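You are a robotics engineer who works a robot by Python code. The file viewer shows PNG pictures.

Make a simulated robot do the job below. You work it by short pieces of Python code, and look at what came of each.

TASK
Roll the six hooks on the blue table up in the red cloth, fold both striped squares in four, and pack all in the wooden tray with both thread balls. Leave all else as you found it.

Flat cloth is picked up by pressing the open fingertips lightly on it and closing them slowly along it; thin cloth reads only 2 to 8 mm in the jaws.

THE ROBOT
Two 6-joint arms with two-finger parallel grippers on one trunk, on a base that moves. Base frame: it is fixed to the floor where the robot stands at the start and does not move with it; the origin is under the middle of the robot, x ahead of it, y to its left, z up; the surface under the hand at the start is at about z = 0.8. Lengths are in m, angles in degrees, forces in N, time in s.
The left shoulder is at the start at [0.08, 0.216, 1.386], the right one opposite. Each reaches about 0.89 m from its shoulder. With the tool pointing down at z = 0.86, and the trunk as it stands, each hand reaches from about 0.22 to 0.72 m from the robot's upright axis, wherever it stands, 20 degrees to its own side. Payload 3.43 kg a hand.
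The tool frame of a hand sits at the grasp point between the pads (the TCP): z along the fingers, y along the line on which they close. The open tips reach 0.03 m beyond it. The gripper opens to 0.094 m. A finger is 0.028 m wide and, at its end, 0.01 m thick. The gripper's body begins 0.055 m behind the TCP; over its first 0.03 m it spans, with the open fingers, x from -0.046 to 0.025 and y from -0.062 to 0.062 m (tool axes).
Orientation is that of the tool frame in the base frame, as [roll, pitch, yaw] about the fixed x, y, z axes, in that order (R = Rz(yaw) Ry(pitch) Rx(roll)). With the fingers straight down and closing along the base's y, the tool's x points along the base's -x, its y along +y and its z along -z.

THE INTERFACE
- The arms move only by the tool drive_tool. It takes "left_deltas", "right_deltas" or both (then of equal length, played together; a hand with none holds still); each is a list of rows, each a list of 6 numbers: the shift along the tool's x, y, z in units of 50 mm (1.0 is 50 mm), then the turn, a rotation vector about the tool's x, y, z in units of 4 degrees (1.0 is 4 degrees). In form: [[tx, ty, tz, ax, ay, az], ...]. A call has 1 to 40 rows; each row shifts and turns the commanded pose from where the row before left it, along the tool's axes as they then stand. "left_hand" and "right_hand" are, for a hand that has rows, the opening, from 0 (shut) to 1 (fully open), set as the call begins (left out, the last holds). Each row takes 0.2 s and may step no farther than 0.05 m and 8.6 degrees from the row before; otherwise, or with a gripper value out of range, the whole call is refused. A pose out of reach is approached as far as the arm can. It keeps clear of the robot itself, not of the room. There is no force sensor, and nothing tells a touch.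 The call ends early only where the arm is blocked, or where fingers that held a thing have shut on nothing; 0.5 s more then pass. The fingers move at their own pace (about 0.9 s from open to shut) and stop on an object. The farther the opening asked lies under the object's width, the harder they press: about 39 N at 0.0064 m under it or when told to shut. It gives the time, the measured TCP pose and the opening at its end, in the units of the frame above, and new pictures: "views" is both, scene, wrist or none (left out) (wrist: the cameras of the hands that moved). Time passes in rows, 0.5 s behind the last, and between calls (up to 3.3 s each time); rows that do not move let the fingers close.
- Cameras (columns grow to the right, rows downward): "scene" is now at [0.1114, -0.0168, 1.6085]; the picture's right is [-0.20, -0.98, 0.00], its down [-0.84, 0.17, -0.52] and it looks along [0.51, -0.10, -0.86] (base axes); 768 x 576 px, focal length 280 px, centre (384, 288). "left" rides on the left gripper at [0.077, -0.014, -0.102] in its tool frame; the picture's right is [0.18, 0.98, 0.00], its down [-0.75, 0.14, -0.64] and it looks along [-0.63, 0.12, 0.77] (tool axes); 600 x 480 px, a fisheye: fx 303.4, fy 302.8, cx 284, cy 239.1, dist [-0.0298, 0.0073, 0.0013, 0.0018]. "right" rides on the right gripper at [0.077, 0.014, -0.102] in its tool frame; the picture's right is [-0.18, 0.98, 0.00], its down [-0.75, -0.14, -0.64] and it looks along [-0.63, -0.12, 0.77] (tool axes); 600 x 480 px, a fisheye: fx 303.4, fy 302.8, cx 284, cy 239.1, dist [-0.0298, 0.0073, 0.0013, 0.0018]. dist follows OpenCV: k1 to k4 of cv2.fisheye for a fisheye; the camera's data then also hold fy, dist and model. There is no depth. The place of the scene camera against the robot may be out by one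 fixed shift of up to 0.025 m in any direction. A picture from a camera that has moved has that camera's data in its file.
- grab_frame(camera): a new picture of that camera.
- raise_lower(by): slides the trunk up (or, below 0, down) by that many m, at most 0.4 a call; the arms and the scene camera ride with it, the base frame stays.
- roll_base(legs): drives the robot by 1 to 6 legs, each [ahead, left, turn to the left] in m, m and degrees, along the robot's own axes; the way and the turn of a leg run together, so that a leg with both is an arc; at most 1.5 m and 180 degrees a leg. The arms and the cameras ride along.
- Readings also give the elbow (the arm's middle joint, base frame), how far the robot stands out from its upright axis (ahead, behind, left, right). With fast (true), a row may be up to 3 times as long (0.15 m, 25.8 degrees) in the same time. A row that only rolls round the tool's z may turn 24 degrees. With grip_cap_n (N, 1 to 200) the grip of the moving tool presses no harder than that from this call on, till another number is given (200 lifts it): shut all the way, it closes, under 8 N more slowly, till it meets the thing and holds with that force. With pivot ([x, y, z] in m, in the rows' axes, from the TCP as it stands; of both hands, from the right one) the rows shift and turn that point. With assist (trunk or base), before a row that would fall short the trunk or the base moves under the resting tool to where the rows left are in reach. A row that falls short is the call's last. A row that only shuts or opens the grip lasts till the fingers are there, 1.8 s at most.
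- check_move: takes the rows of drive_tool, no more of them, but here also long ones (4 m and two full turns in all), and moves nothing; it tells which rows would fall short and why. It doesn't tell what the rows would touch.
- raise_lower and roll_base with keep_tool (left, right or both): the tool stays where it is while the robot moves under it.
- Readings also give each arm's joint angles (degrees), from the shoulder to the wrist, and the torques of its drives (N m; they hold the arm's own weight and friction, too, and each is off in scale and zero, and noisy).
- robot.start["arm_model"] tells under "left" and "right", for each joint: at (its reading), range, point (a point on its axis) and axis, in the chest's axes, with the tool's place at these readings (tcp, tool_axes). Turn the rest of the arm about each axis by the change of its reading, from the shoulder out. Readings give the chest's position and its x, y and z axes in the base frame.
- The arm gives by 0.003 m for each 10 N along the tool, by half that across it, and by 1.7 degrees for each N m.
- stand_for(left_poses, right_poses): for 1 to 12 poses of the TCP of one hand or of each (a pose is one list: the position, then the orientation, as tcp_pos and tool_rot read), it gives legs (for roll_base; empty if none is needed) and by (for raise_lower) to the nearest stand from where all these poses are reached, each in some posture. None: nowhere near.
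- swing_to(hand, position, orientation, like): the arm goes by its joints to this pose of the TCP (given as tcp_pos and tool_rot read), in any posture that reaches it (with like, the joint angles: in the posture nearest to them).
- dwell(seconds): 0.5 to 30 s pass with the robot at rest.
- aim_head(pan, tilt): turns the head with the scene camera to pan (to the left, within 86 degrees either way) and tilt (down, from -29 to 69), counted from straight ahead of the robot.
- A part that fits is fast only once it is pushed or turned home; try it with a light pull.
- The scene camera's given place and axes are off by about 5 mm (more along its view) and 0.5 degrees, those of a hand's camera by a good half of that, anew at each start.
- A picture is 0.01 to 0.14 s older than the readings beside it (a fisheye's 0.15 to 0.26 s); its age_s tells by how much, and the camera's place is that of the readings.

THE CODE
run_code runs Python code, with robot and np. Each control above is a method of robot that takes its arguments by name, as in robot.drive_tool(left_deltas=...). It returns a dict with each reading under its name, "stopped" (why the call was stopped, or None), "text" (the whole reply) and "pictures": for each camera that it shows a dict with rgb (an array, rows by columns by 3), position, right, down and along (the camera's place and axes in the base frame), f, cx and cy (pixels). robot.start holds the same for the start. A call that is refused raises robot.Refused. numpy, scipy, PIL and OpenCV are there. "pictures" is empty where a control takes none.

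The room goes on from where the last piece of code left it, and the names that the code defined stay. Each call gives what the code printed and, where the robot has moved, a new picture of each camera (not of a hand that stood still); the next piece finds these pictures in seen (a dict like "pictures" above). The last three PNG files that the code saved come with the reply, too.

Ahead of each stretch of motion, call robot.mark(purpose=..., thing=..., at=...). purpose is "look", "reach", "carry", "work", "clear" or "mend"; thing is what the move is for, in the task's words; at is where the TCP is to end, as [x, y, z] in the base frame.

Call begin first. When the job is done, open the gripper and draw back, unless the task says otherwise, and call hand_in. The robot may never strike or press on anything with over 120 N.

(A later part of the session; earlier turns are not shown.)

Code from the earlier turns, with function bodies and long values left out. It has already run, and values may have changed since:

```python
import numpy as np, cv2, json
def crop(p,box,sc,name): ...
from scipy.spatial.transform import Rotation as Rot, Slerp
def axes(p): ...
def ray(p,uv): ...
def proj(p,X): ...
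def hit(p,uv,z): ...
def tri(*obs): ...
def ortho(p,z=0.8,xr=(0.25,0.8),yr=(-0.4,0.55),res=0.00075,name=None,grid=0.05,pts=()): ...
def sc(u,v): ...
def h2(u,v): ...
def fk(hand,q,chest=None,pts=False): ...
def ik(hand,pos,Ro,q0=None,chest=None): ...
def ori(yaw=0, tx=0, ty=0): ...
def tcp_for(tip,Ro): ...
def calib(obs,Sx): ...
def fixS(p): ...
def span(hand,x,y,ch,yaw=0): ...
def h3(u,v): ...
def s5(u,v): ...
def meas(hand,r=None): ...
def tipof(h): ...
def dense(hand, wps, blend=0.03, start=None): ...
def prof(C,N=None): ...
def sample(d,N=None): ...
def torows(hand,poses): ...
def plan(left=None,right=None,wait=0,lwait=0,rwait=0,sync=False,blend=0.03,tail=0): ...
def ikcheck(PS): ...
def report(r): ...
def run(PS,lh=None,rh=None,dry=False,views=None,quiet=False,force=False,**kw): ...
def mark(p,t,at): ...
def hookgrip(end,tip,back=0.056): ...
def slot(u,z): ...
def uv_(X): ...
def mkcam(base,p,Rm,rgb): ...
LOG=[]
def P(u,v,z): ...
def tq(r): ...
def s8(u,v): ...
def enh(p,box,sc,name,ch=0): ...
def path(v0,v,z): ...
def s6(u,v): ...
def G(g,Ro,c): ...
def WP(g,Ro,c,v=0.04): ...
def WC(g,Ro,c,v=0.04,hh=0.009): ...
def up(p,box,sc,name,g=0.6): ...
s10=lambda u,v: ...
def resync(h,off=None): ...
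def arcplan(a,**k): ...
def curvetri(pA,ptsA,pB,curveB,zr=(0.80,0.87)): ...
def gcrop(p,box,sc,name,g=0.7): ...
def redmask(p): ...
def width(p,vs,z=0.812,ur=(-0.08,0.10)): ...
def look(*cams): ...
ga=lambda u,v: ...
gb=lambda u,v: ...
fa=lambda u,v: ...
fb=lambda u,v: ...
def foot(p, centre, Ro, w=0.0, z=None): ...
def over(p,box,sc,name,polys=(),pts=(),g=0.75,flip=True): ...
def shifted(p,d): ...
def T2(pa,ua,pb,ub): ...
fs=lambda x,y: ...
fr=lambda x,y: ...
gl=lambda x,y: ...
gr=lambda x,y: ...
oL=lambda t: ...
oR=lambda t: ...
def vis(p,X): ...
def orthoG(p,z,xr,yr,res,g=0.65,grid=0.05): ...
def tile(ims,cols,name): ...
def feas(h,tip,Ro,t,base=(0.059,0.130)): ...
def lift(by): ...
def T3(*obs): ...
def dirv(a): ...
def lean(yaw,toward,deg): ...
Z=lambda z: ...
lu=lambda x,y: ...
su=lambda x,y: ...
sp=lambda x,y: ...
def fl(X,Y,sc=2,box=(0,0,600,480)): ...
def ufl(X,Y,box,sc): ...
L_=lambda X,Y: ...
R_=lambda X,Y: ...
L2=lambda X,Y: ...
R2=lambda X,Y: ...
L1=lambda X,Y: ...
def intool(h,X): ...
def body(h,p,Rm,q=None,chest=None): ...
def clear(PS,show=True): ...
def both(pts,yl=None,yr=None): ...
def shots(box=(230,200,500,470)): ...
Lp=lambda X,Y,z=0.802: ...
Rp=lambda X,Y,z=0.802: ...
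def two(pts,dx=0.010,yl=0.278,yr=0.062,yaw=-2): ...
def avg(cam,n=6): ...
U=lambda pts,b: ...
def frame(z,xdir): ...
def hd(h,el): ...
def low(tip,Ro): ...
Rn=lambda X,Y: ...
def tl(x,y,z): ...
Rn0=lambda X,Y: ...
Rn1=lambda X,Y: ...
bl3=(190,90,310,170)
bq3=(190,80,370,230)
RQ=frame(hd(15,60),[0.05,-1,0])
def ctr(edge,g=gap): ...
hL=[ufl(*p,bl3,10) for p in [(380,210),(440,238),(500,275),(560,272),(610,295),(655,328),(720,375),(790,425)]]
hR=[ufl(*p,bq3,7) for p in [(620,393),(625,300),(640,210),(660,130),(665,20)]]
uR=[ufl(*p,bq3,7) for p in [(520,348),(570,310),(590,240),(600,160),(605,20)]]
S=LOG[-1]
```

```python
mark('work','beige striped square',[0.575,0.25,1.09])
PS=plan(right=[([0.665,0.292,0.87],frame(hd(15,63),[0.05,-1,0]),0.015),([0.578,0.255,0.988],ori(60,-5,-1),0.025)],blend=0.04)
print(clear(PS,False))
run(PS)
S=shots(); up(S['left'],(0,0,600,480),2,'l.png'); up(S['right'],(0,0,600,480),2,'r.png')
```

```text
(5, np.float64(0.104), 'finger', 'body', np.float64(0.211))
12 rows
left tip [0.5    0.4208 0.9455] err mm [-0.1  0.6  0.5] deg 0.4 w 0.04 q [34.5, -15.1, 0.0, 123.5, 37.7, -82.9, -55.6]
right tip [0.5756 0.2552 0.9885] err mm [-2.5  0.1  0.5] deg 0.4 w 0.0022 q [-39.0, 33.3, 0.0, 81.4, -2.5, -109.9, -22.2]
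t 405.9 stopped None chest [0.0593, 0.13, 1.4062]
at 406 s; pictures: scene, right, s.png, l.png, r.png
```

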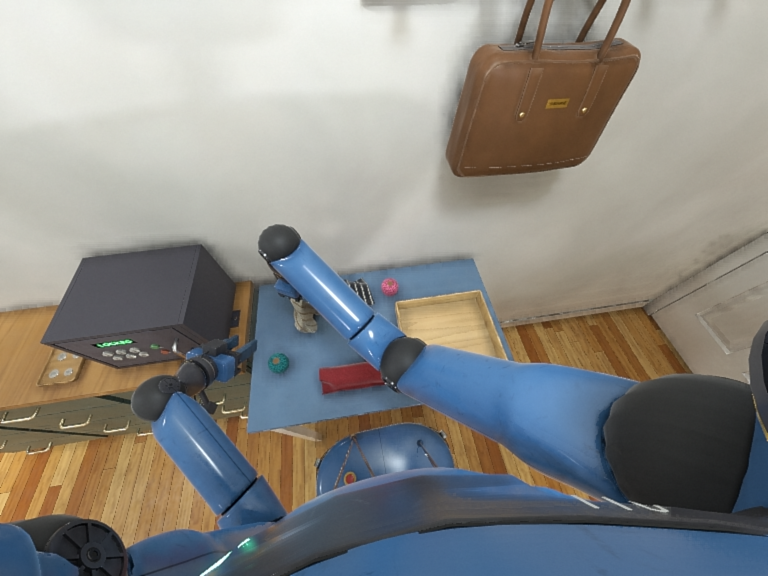

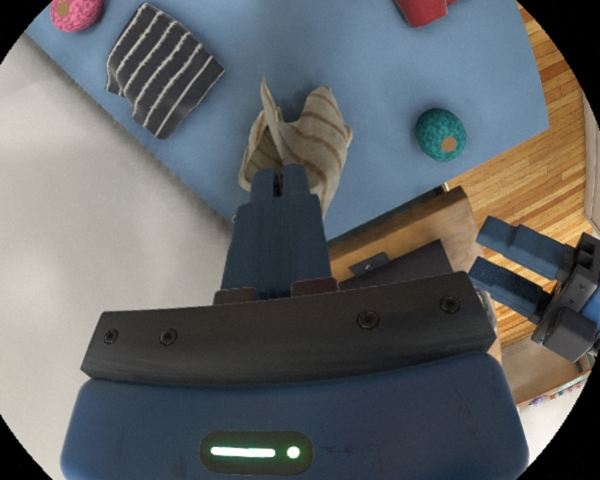

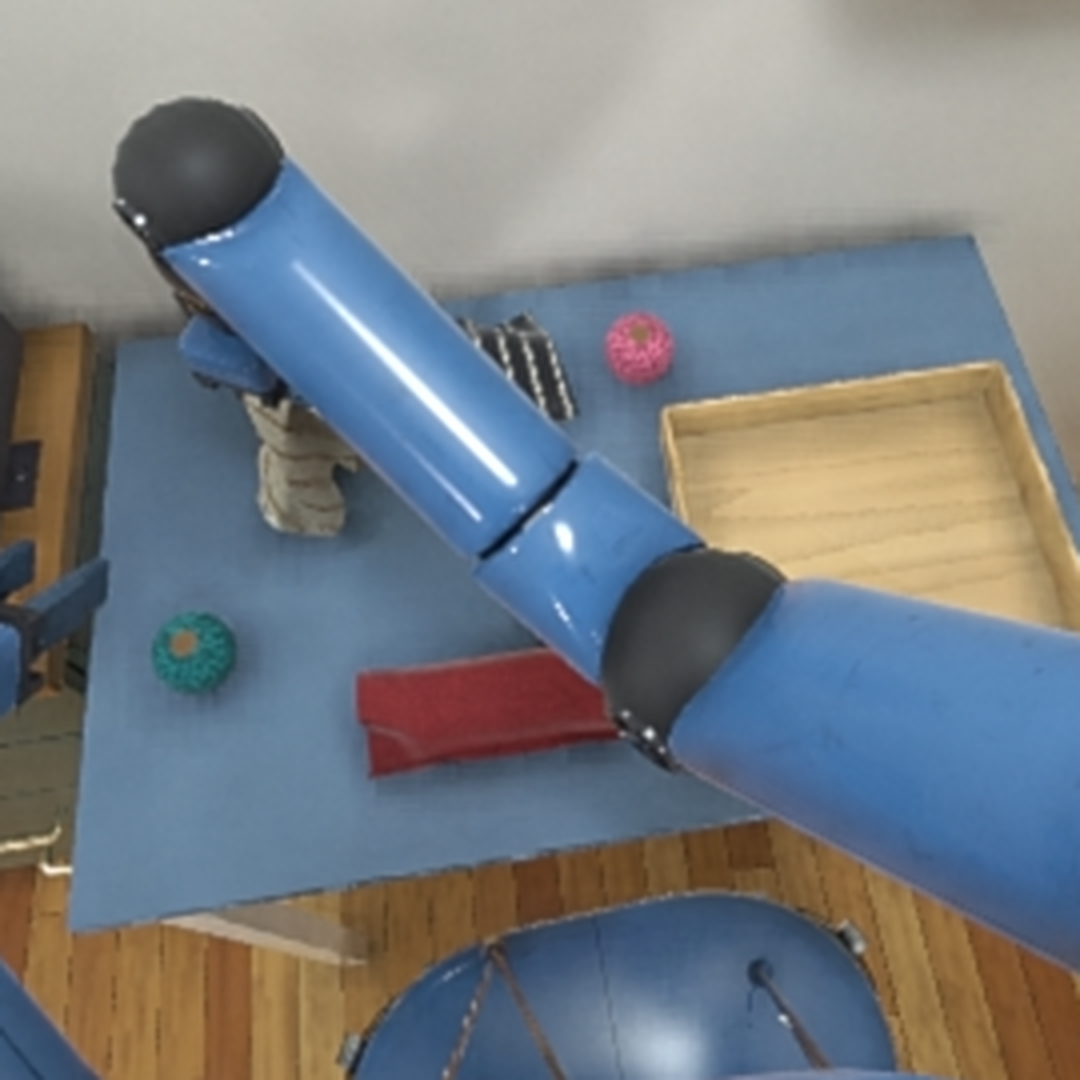

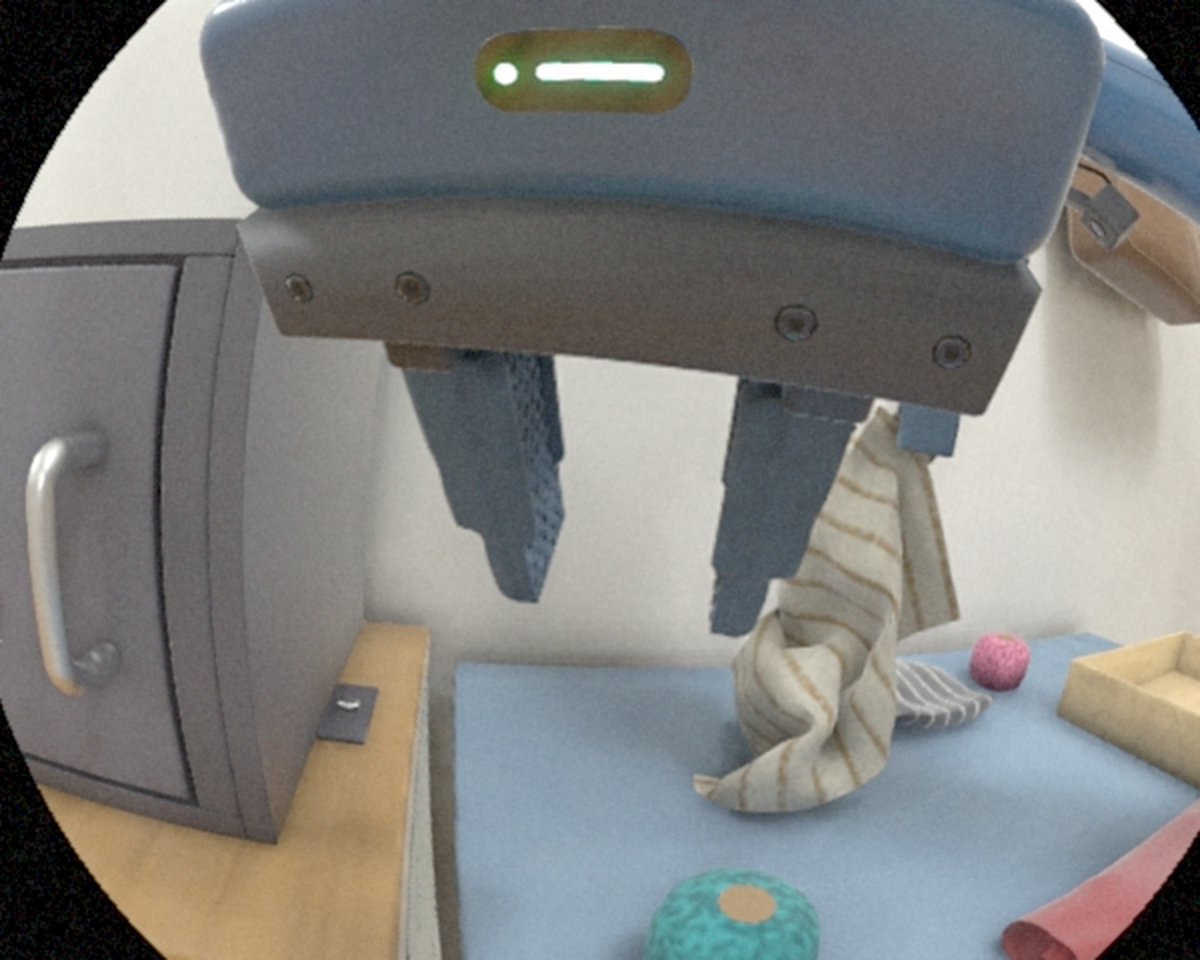

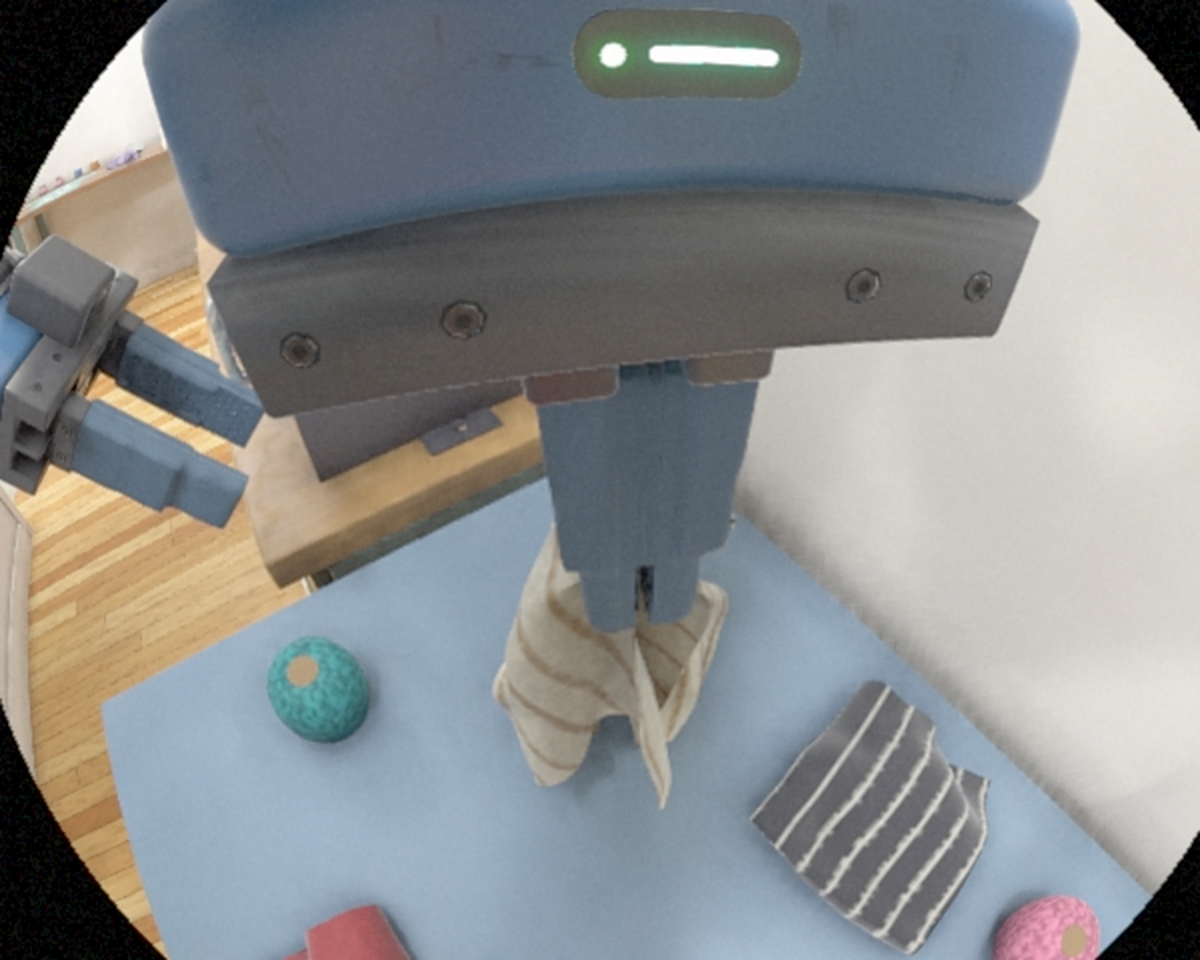

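```python
print('D',T3((S['left'],fl(958,618)),(S['right'],fl(664,806))))
lift(0.10)
S=shots(); up(S['left'],(0,0,300,330),4,'l.png'); up(S['right'],(200,30,400,230),5,'r.png')
```

```text
D (array([0.5622, 0.2151, 0.9075]), array([0.4, 0.4]))
left tip [0.5005 0.421  1.0451] err mm [0.4 0.8 0.1] deg 0.4 w 0.04 q [34.5, -15.1, 0.0, 123.4, 37.7, -82.9, -55.6]
right tip [0.576  0.2551 1.0871] err mm [-2.1  0.  -0.9] deg 0.4 w 0.0022 q [-39.0, 33.3, 0.0, 81.2, -2.5, -109.7, -22.4]
t 409.6 stopped None chest [0.0596, 0.1302, 1.5062]
at 410 s; pictures: scene, right, left, s.png, l.png, r.png
```

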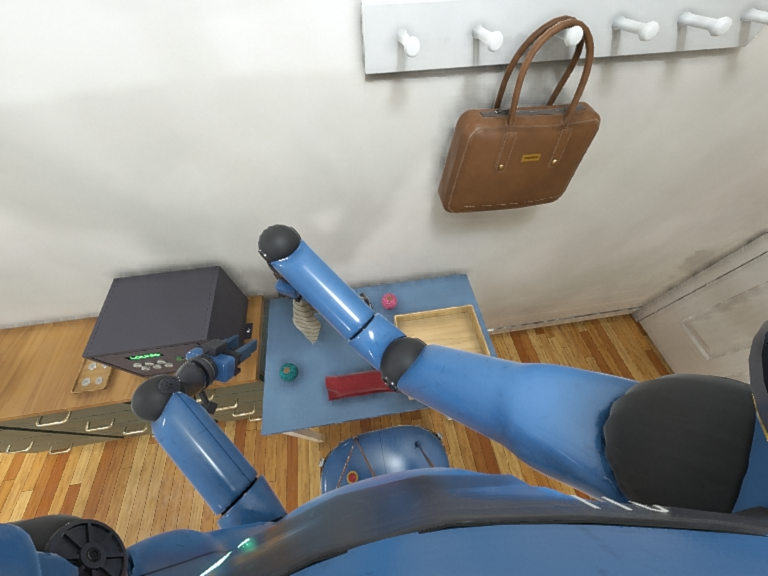

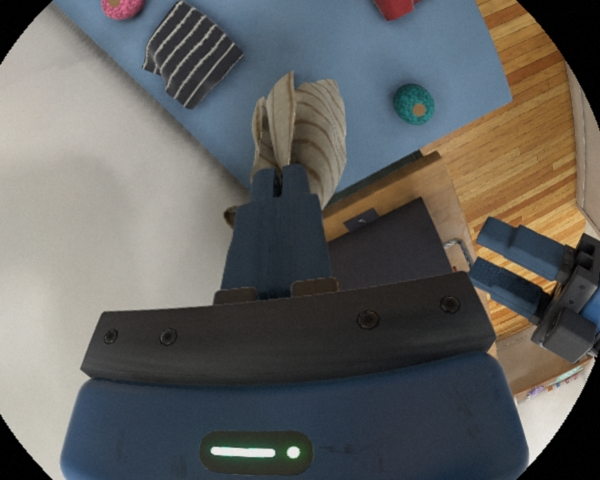

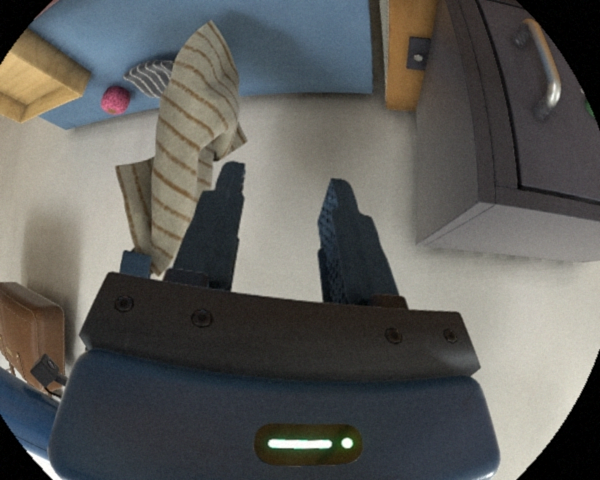

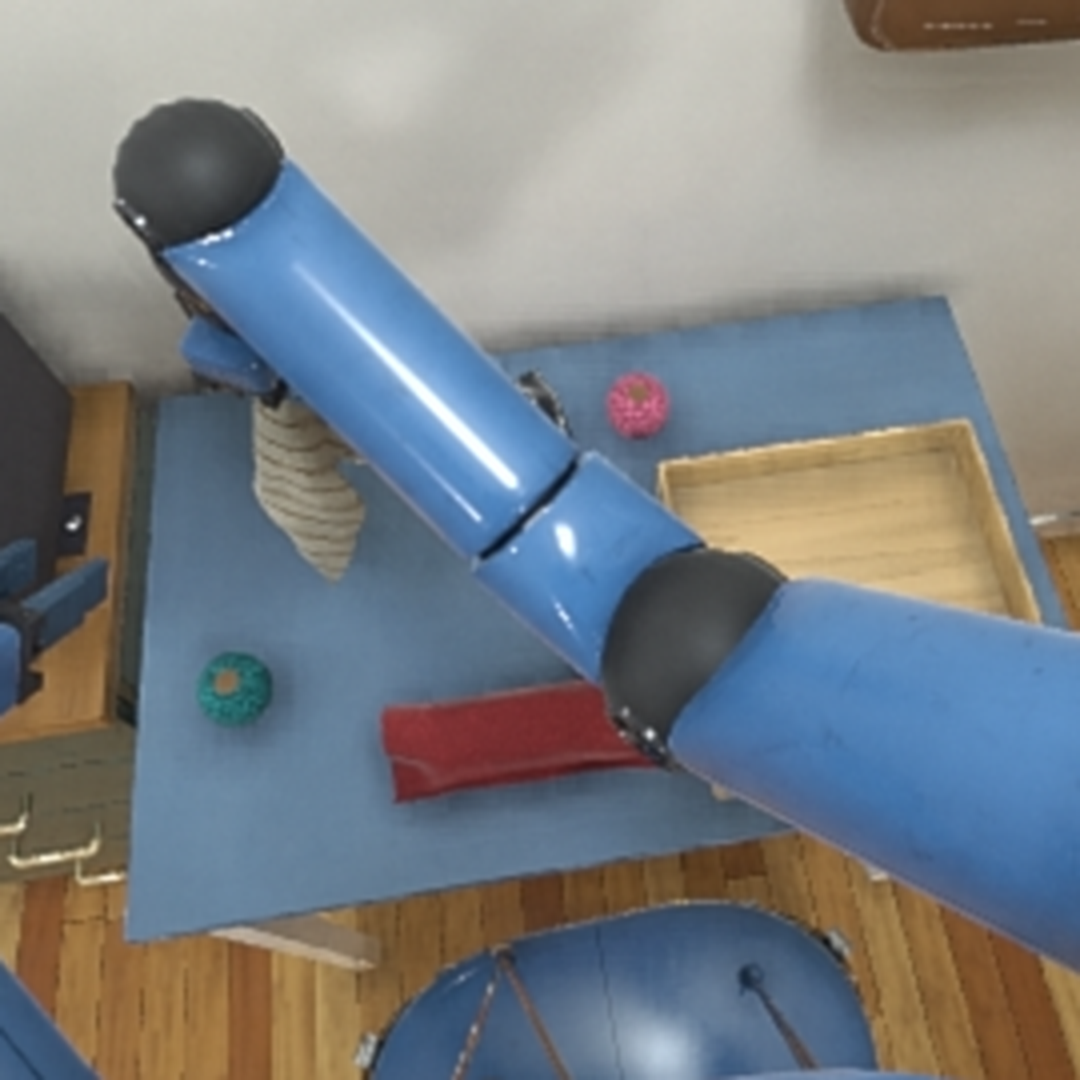

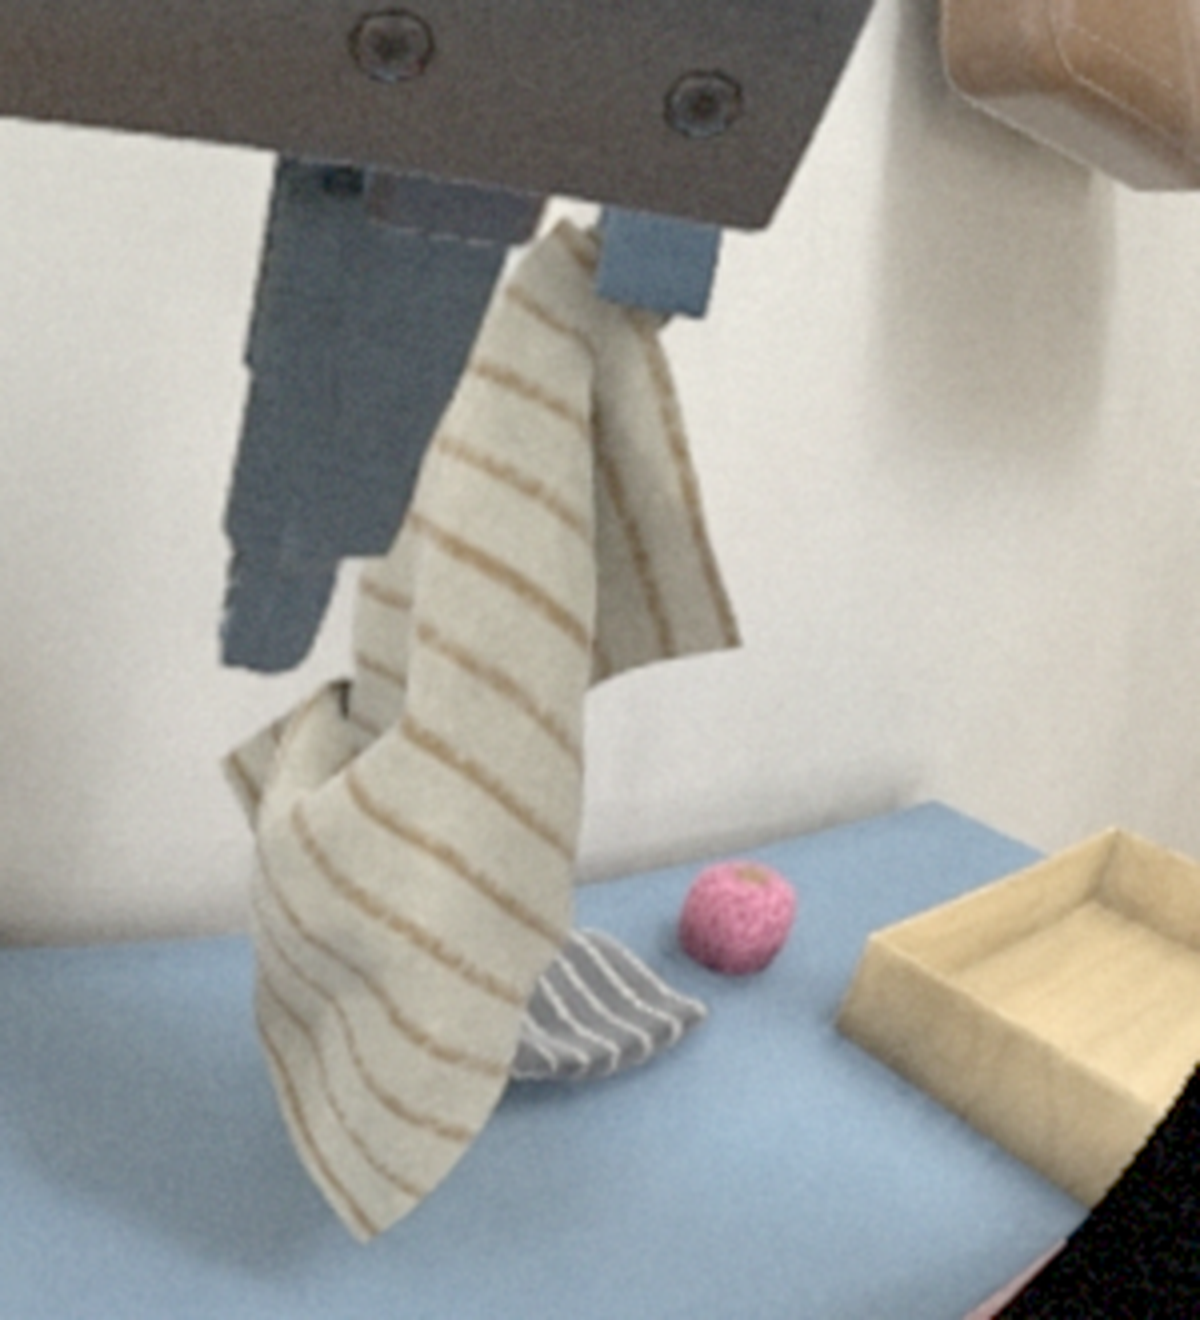

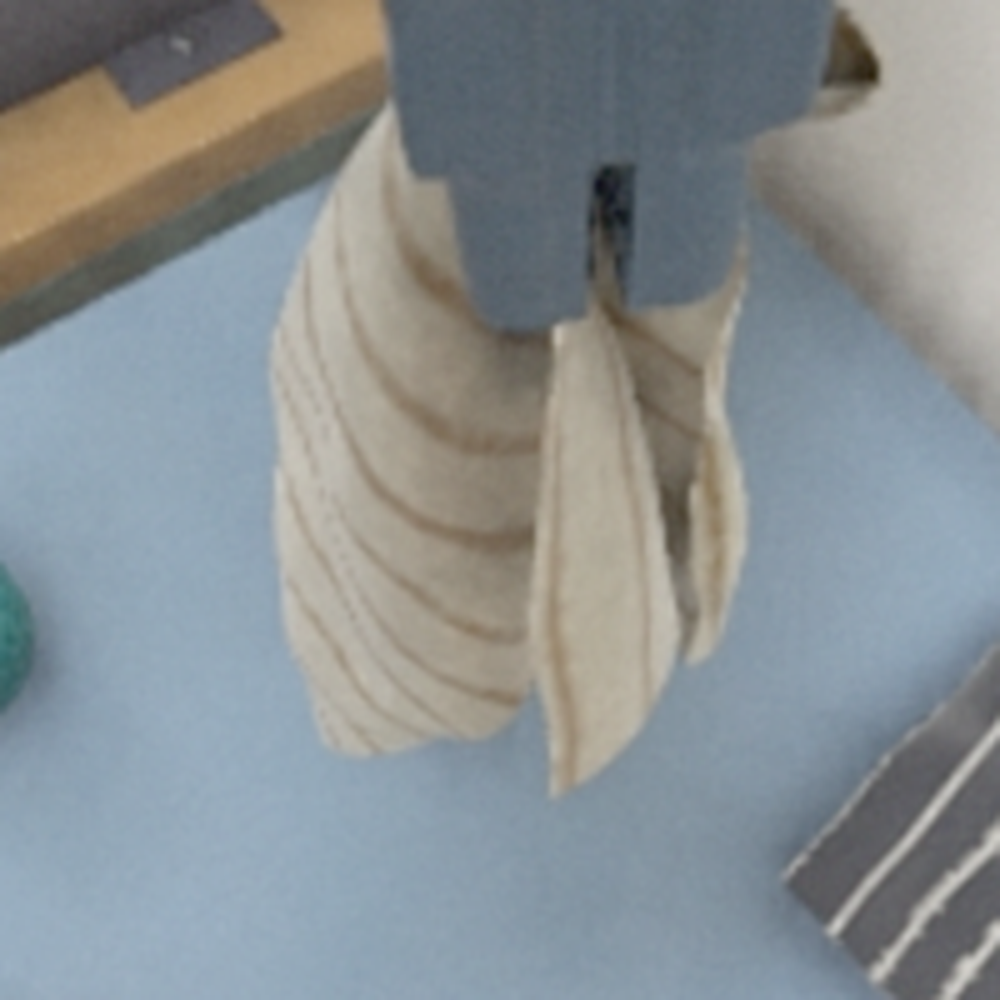

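```python
bl=(0,0,300,330);br=(200,30,400,230)
L_=lambda X,Y:(S['left'],ufl(X,Y,bl,4)); R_=lambda X,Y:(S['right'],ufl(X,Y,br,5))
D=T3(L_(742,645),R_(555,797));print('D',D);D=D[0]
print('s2',T3(L_(668,656),R_(645,715)))
print('s3',T3(L_(607,680),R_(680,640)))
print('P',T3(L_(658,330),R_(555,328)))
tp=tipof('right'); print(tp, np.degrees(np.arctan2(*(D-tp)[[1,0]])), np.linalg.norm((D-tp)[:2]))
for hdg in (0,-20,-30):
  for el in (20,25,30):
    Rq=lean(hdg,180+hdg,90-el); print(hdg,el,[np.round(x,1) for x in feas('left',np.array([0.555,0.26,1.01]),Rq,0.12)])
```

```text
D (array([0.5486, 0.2206, 1.0091]), array([1.1, 1.1]))
s2 (array([0.5691, 0.2241, 0.9992]), array([2.1, 2.1]))
s3 (array([0.5838, 0.2312, 0.9881]), array([1.6, 1.6]))
P (array([0.5694, 0.25  , 1.0818]), array([3.5, 3.5]))
[0.578 0.255 1.088] -130.5188942518911 0.04525174029802611
0 20 [array([-23.7, -21.7,   0. , 106.5, -55. , -27.4,  60.3]), np.float64(0.0)]
0 25 [array([-22.8, -21.1,   0. , 109.6, -41.3, -32.2,  46.7]), np.float64(0.0)]
0 30 [array([-21.9, -20. ,   0. , 112.1, -31.4, -38.3,  37. ]), np.float64(0.0)]
-20 20 [array([ -2.8, -22.4,   0. , 107. ,  47.3, -22.2, -51.1]), np.float64(0.0)]
-20 25 [array([ -3.4, -21.7,   0. , 110. ,  33.1, -28.3, -37.1]), np.float64(0.0)]
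-20 30 [array([ -4.1, -20.6,   0. , 112.5,  24.2, -35.3, -28.3]), np.float64(0.0)]
-30 20 [array([  6.3, -19.7,   0. , 105.1,  63.2, -38.5, -71.2]), np.float64(0.0)]
-30 25 [array([  5.1, -19.2,   0. , 108.2,  51.8, -41.6, -60.1]), np.float64(0.0)]
-30 30 [array([  3.8, -18.2,   0. , 110.8,  42.2, -45.8, -50.8]), np.float64(0.0)]
at 410 s; pictures: none, as the robot has not moved
```

```python
RD=frame(hd(10,27),[-0.3,-0.28,-0.9]);print(RD)
finD=np.array([0.566,0.229,1.011]);preD=finD-RD[:,2]*0.05
PS=plan(left=[([0.485,0.31,1.05],lean(-8,172,53),0.035),(finD-RD[:,2]*0.085,RD,0.03),(preD,RD,0.02)],tail=1,blend=0.03)
t=robot.check_move(**{h+'_deltas':torows(h,ps) for h,ps in PS.items()})['text'];print(t,clear(PS,False),ikcheck(PS))
if 'every row' in t:
    mark('reach','beige striped square',finD)
    run(PS,lh=0.026)
    S=shots(); up(S['left'],(150,50,390,290),4,'l.png'); up(S['right'],(200,0,420,220),4.5,'r.png')
```

```text
[[-0.3959 -0.2707  0.8775]
 [-0.3006  0.9411  0.1547]
 [-0.8677 -0.2025 -0.454 ]]
IK jump left 3 [-16.  -2.   0.   0. -19.   9.  25.]
IK jump left 4 [-14.   0.   0.  -2. -23.   2.  31.]
IK jump left 5 [-13.   2.   0.  -3. -19.  -6.  26.]
left hand would fall short: row 1, 2, 3, 4, 5, 6, 7, 8 (row 1: the arm would meet the robot's body; short by 0.006 m and 1.0 degrees; another posture of the arm reaches the last pose; with assist the robot looks for a place from which the rows are in reach) (8, np.float64(0.043), 'fore', 'fore', np.float64(0.089)) True
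at 412 s; pictures: scene
```

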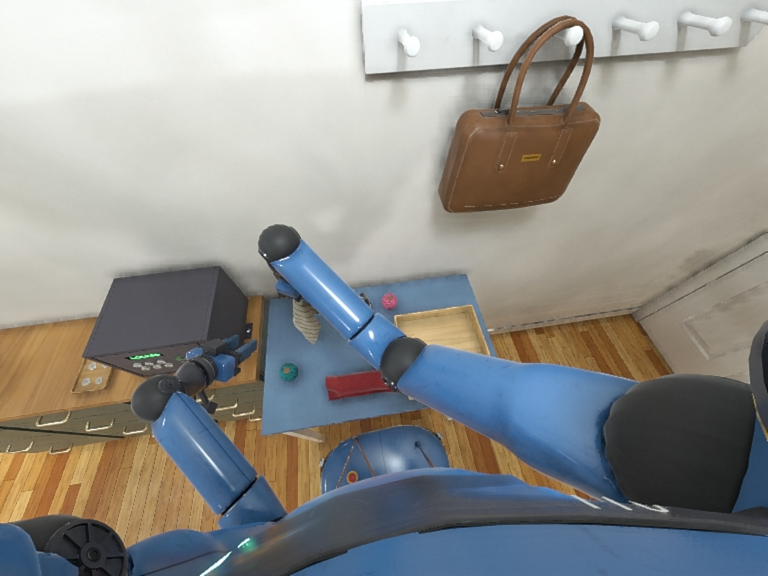

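```python
def Rz(a): return Rot.from_euler('z',a,degrees=True).as_matrix()
tR=np.array([0.617,0.265,1.09]); Rz40=Rz(-40)
fin2=tR+Rz40@(finD-np.array([0.576,0.255,1.087])); RD2=Rz40@RD
pre2=fin2-RD2[:,2]*0.05; print(fin2,pre2,RD2[:,2])
PS=plan(right=[(tR+[0.002,0,0.001],ori(20,-4,-2),0.012)],left=[([0.512,0.35,1.048],lean(-28,152,55),0.02),(pre2,RD2,0.018)],lwait=2,tail=2,blend=0.03)
t=robot.check_move(**{h+'_deltas':torows(h,ps) for h,ps in PS.items()})['text'];print(t,clear(PS,False),ikcheck(PS))
if 'every row' in t:
    mark('reach','beige striped square',fin2)
    run(PS,lh=0.026)
    S=shots(); up(S['left'],(150,50,390,290),4,'l.png'); up(S['right'],(200,0,420,220),4.5,'r.png')
```

```text
[0.5926 0.2515 1.014 ] [0.554  0.2738 1.0367] [ 0.7716 -0.4455 -0.454 ]
left hand would fall short: row 5, 6 (row 5: the arm would meet the robot's body; short by 0.017 m and 3.0 degrees; another posture of the arm reaches the last pose; with assist the robot looks for a place from which the rows are in reach) (11, np.float64(0.059), 'finger', 'finger', np.float64(0.085)) True
at 412 s; pictures: scene
```

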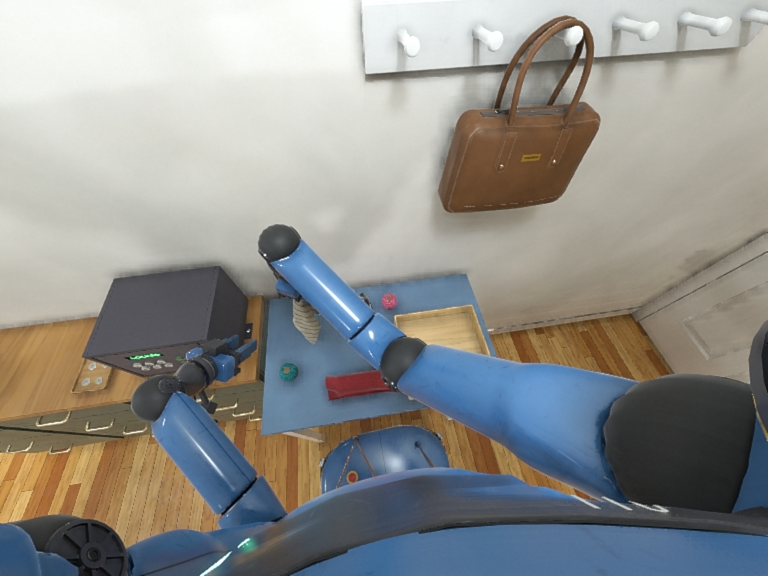

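```python
PS=plan(right=[(tR+[0.002,0,0.001],ori(20,-4,-2),0.012)],left=[([0.528,0.355,1.047],lean(-27,153,50),0.02),(pre2,RD2,0.018)],lwait=3,tail=2,blend=0.03)
q=None
for p,Rm in PS['left']: q,e=ik('left',p,Rm,q);print(np.round(q),np.round(p+Rm[:,2]*.03,3))
t=robot.check_move(**{h+'_deltas':torows(h,ps) for h,ps in PS.items()})['text'];print(t,clear(PS,False),ikcheck(PS))
if 'every row' in t:
    mark('reach','beige striped square',fin2)
    run(PS,lh=0.026)
    S=shots(); up(S['left'],(150,50,390,290),4,'l.png'); up(S['right'],(200,0,420,220),4.5,'r.png')
```

```text
[ 34. -15.   0. 123.  38. -83. -55.] [0.5   0.42  1.045]
[ 34. -15.   0. 123.  38. -83. -55.] [0.5   0.42  1.045]
[ 34. -15.   0. 123.  38. -83. -55.] [0.5   0.42  1.045]
[ 33. -15.   0. 123.  38. -82. -55.] [0.504 0.412 1.045]
[ 30. -16.   0. 123.  38. -79. -53.] [0.511 0.395 1.046]
[ 26. -17.   0. 123.  38. -76. -52.] [0.518 0.378 1.046]
[ 23. -17.   0. 123.  37. -73. -50.] [0.525 0.361 1.046]
[ 20. -17.   0. 122.  39. -69. -48.] [0.531 0.344 1.045]
[ 18. -18.   0. 120.  40. -65. -47.] [0.536 0.329 1.044]
[ 15. -19.   0. 119.  42. -61. -45.] [0.541 0.313 1.042]
[ 12. -19.   0. 117.  44. -56. -43.] [0.546 0.297 1.04 ]
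[  9. -19.   0. 115.  46. -51. -42.] [0.552 0.282 1.038]
[  8. -19.   0. 114.  47. -49. -41.] [0.554 0.274 1.037]
[  8. -19.   0. 114.  47. -49. -41.] [0.554 0.274 1.037]
[  8. -19.   0. 114.  47. -49. -41.] [0.554 0.274 1.037]
every row is in reach (12, np.float64(0.059), 'finger', 'finger', np.float64(0.085)) True
15 rows
left tip [0.5545 0.2751 1.0373] err mm [0.5 1.2 0.7] deg 0.1 w 0.0249 q [8.2, -19.1, 0.0, 114.5, 46.6, -49.1, -41.3]
right tip [0.6167 0.2655 1.0914] err mm [-2.3  0.3  0.4] deg 0.2 w 0.0022 q [-36.6, 40.1, 0.0, 69.7, -0.7, -105.1, 16.3]
t 415.3 stopped None chest [0.0596, 0.1302, 1.5062]
at 416 s; pictures: scene, right, left, s.png, l.png, r.png
```

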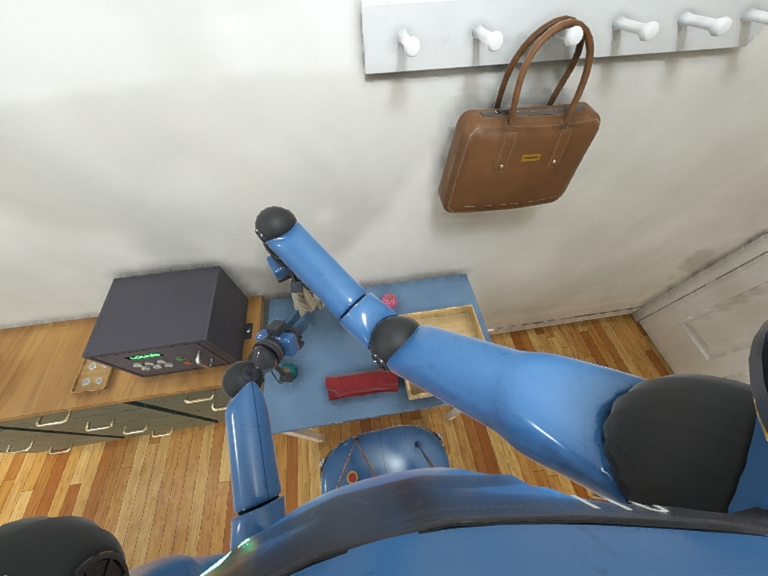

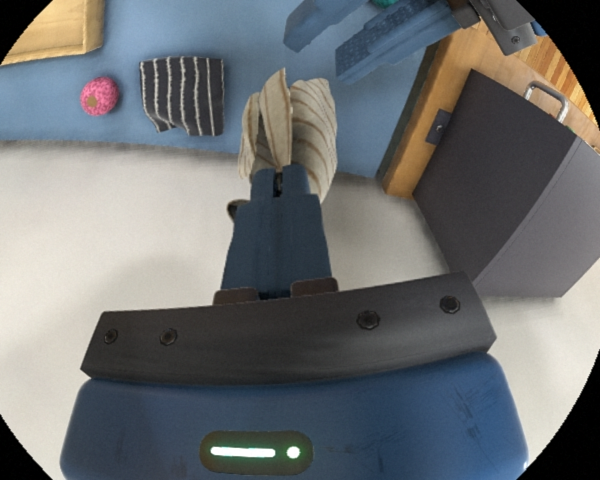

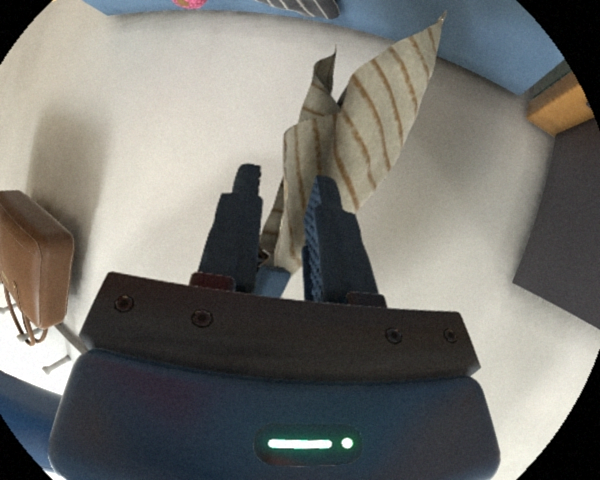

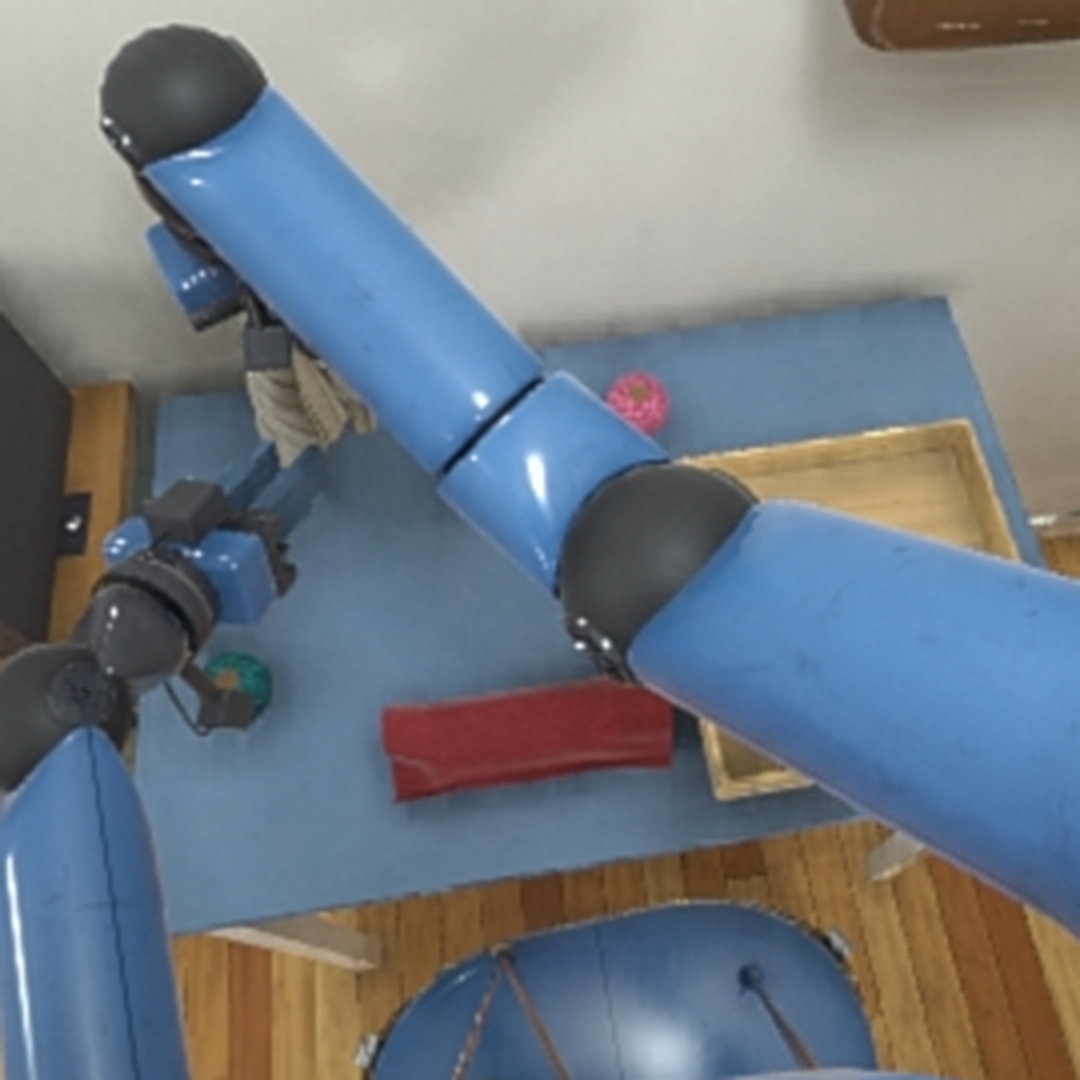

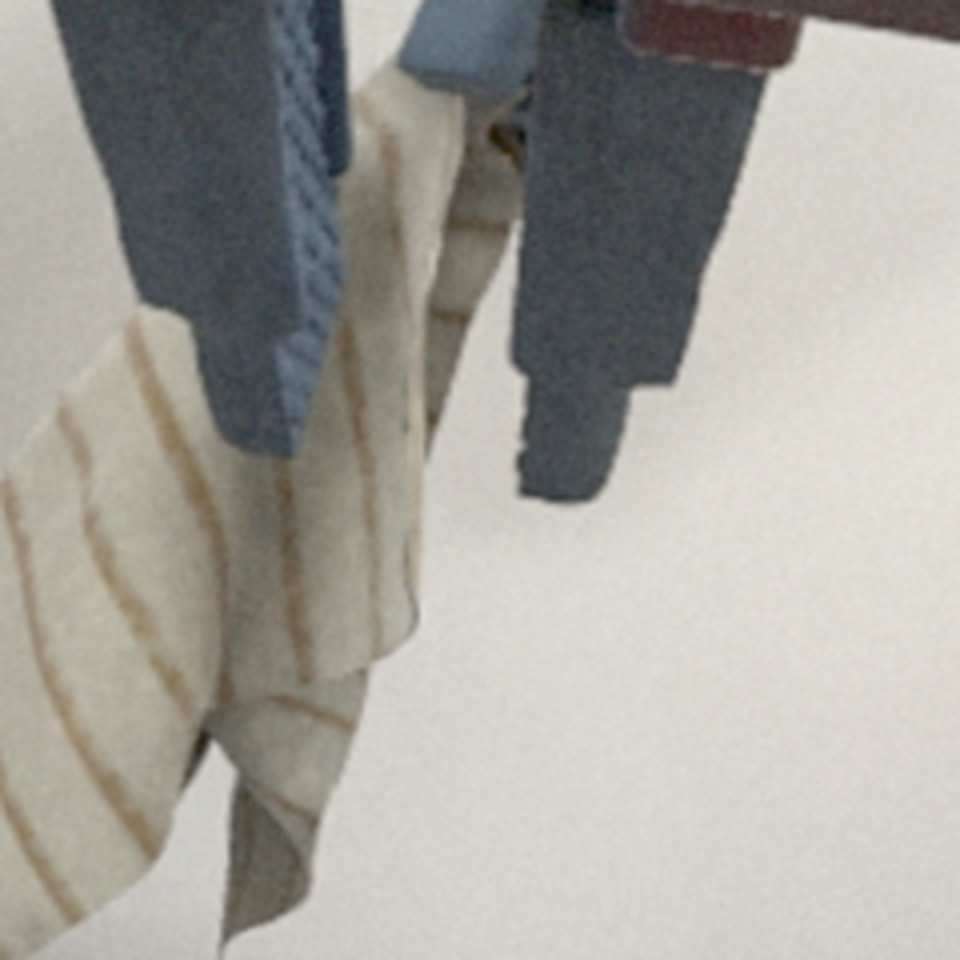

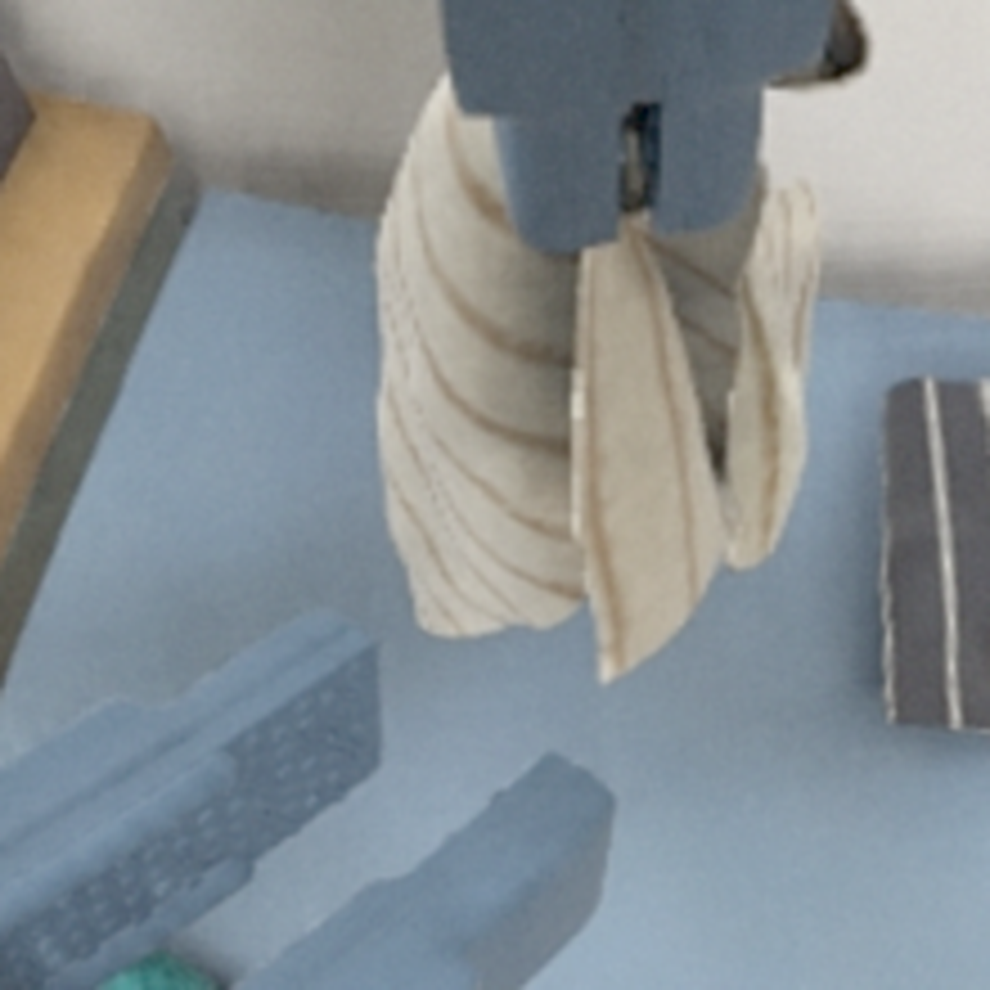

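```python
bl=(150,50,390,290);br=(200,0,420,220)
L_=lambda X,Y:(S['left'],ufl(X,Y,bl,4)); R_=lambda X,Y:(S['right'],ufl(X,Y,br,4.5))
for nm,a,b in [('D',(408,590),(603,686)),('D2',(417,625),(603,686)),('s2',(377,660),(695,598)),('s3',(308,682),(722,520))]:
    X,e=T3(L_(*a),R_(*b));print(nm,X,e,intool('left',X))
hR=[ufl(*p,br,4.5) for p in [(603,686),(590,610),(575,520),(573,420),(578,320),(582,255)]]
hL=[ufl(*p,bl,4) for p in [(408,640),(408,590),(420,500),(422,400),(428,290),(450,180),(462,100)]]
for X,d in curvetri(S['right'],hR,S['left'],hL,zr=(0.98,1.09)): print('hem',X,round(d,1),intool('left',X))
```

```text
D [0.5702 0.2612 1.0112] [0.3 0.3] [14.5 -0.9 30.2]
D2 [0.5703 0.2598 1.007 ] [1.5 1.5] [18.1 -1.3 32.8]
s2 [0.5916 0.2517 0.9951] [2.1 2.1] [17.6  2.3 58.2]
s3 [0.6115 0.2518 0.9826] [4.9 4.9] [18.5 12.8 79.2]
hem [0.5703 0.261  1.01  ] 0.1 [15.5 -0.8 30.9]
hem [0.5779 0.2635 1.0275] 0.0 [-3.4  0.9 27.6]
hem [0.5863 0.2664 1.043 ] 0.1 [-20.9   3.7  25.8]
hem [0.5956 0.2676 1.056 ] 0.2 [-36.8   5.9  26.5]
hem [0.6031 0.2676 1.07  ] 0.1 [-52.7   6.   25.9]
hem [0.6078 0.2676 1.078 ] 0.1 [-61.9   6.3  25.8]
at 416 s; pictures: none, as the robot has not moved
```

```python
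t0=tipof('left').copy()
tgt=t0+RD2@np.array([6,0.5,45])/1000
run(plan(left=[(t0+RD2@np.array([5.5,0,22])/1000,RD2,0.012),(tgt,RD2,0.01)],blend=0.008),quiet=True)
look('left','right');S=LOG[-1]; up(S['left'],(150,50,390,290),4,'l.png'); up(S['right'],(200,0,420,220),4.5,'r.png')
```

```text
at 418 s; pictures: scene, left, l.png, r.png
```

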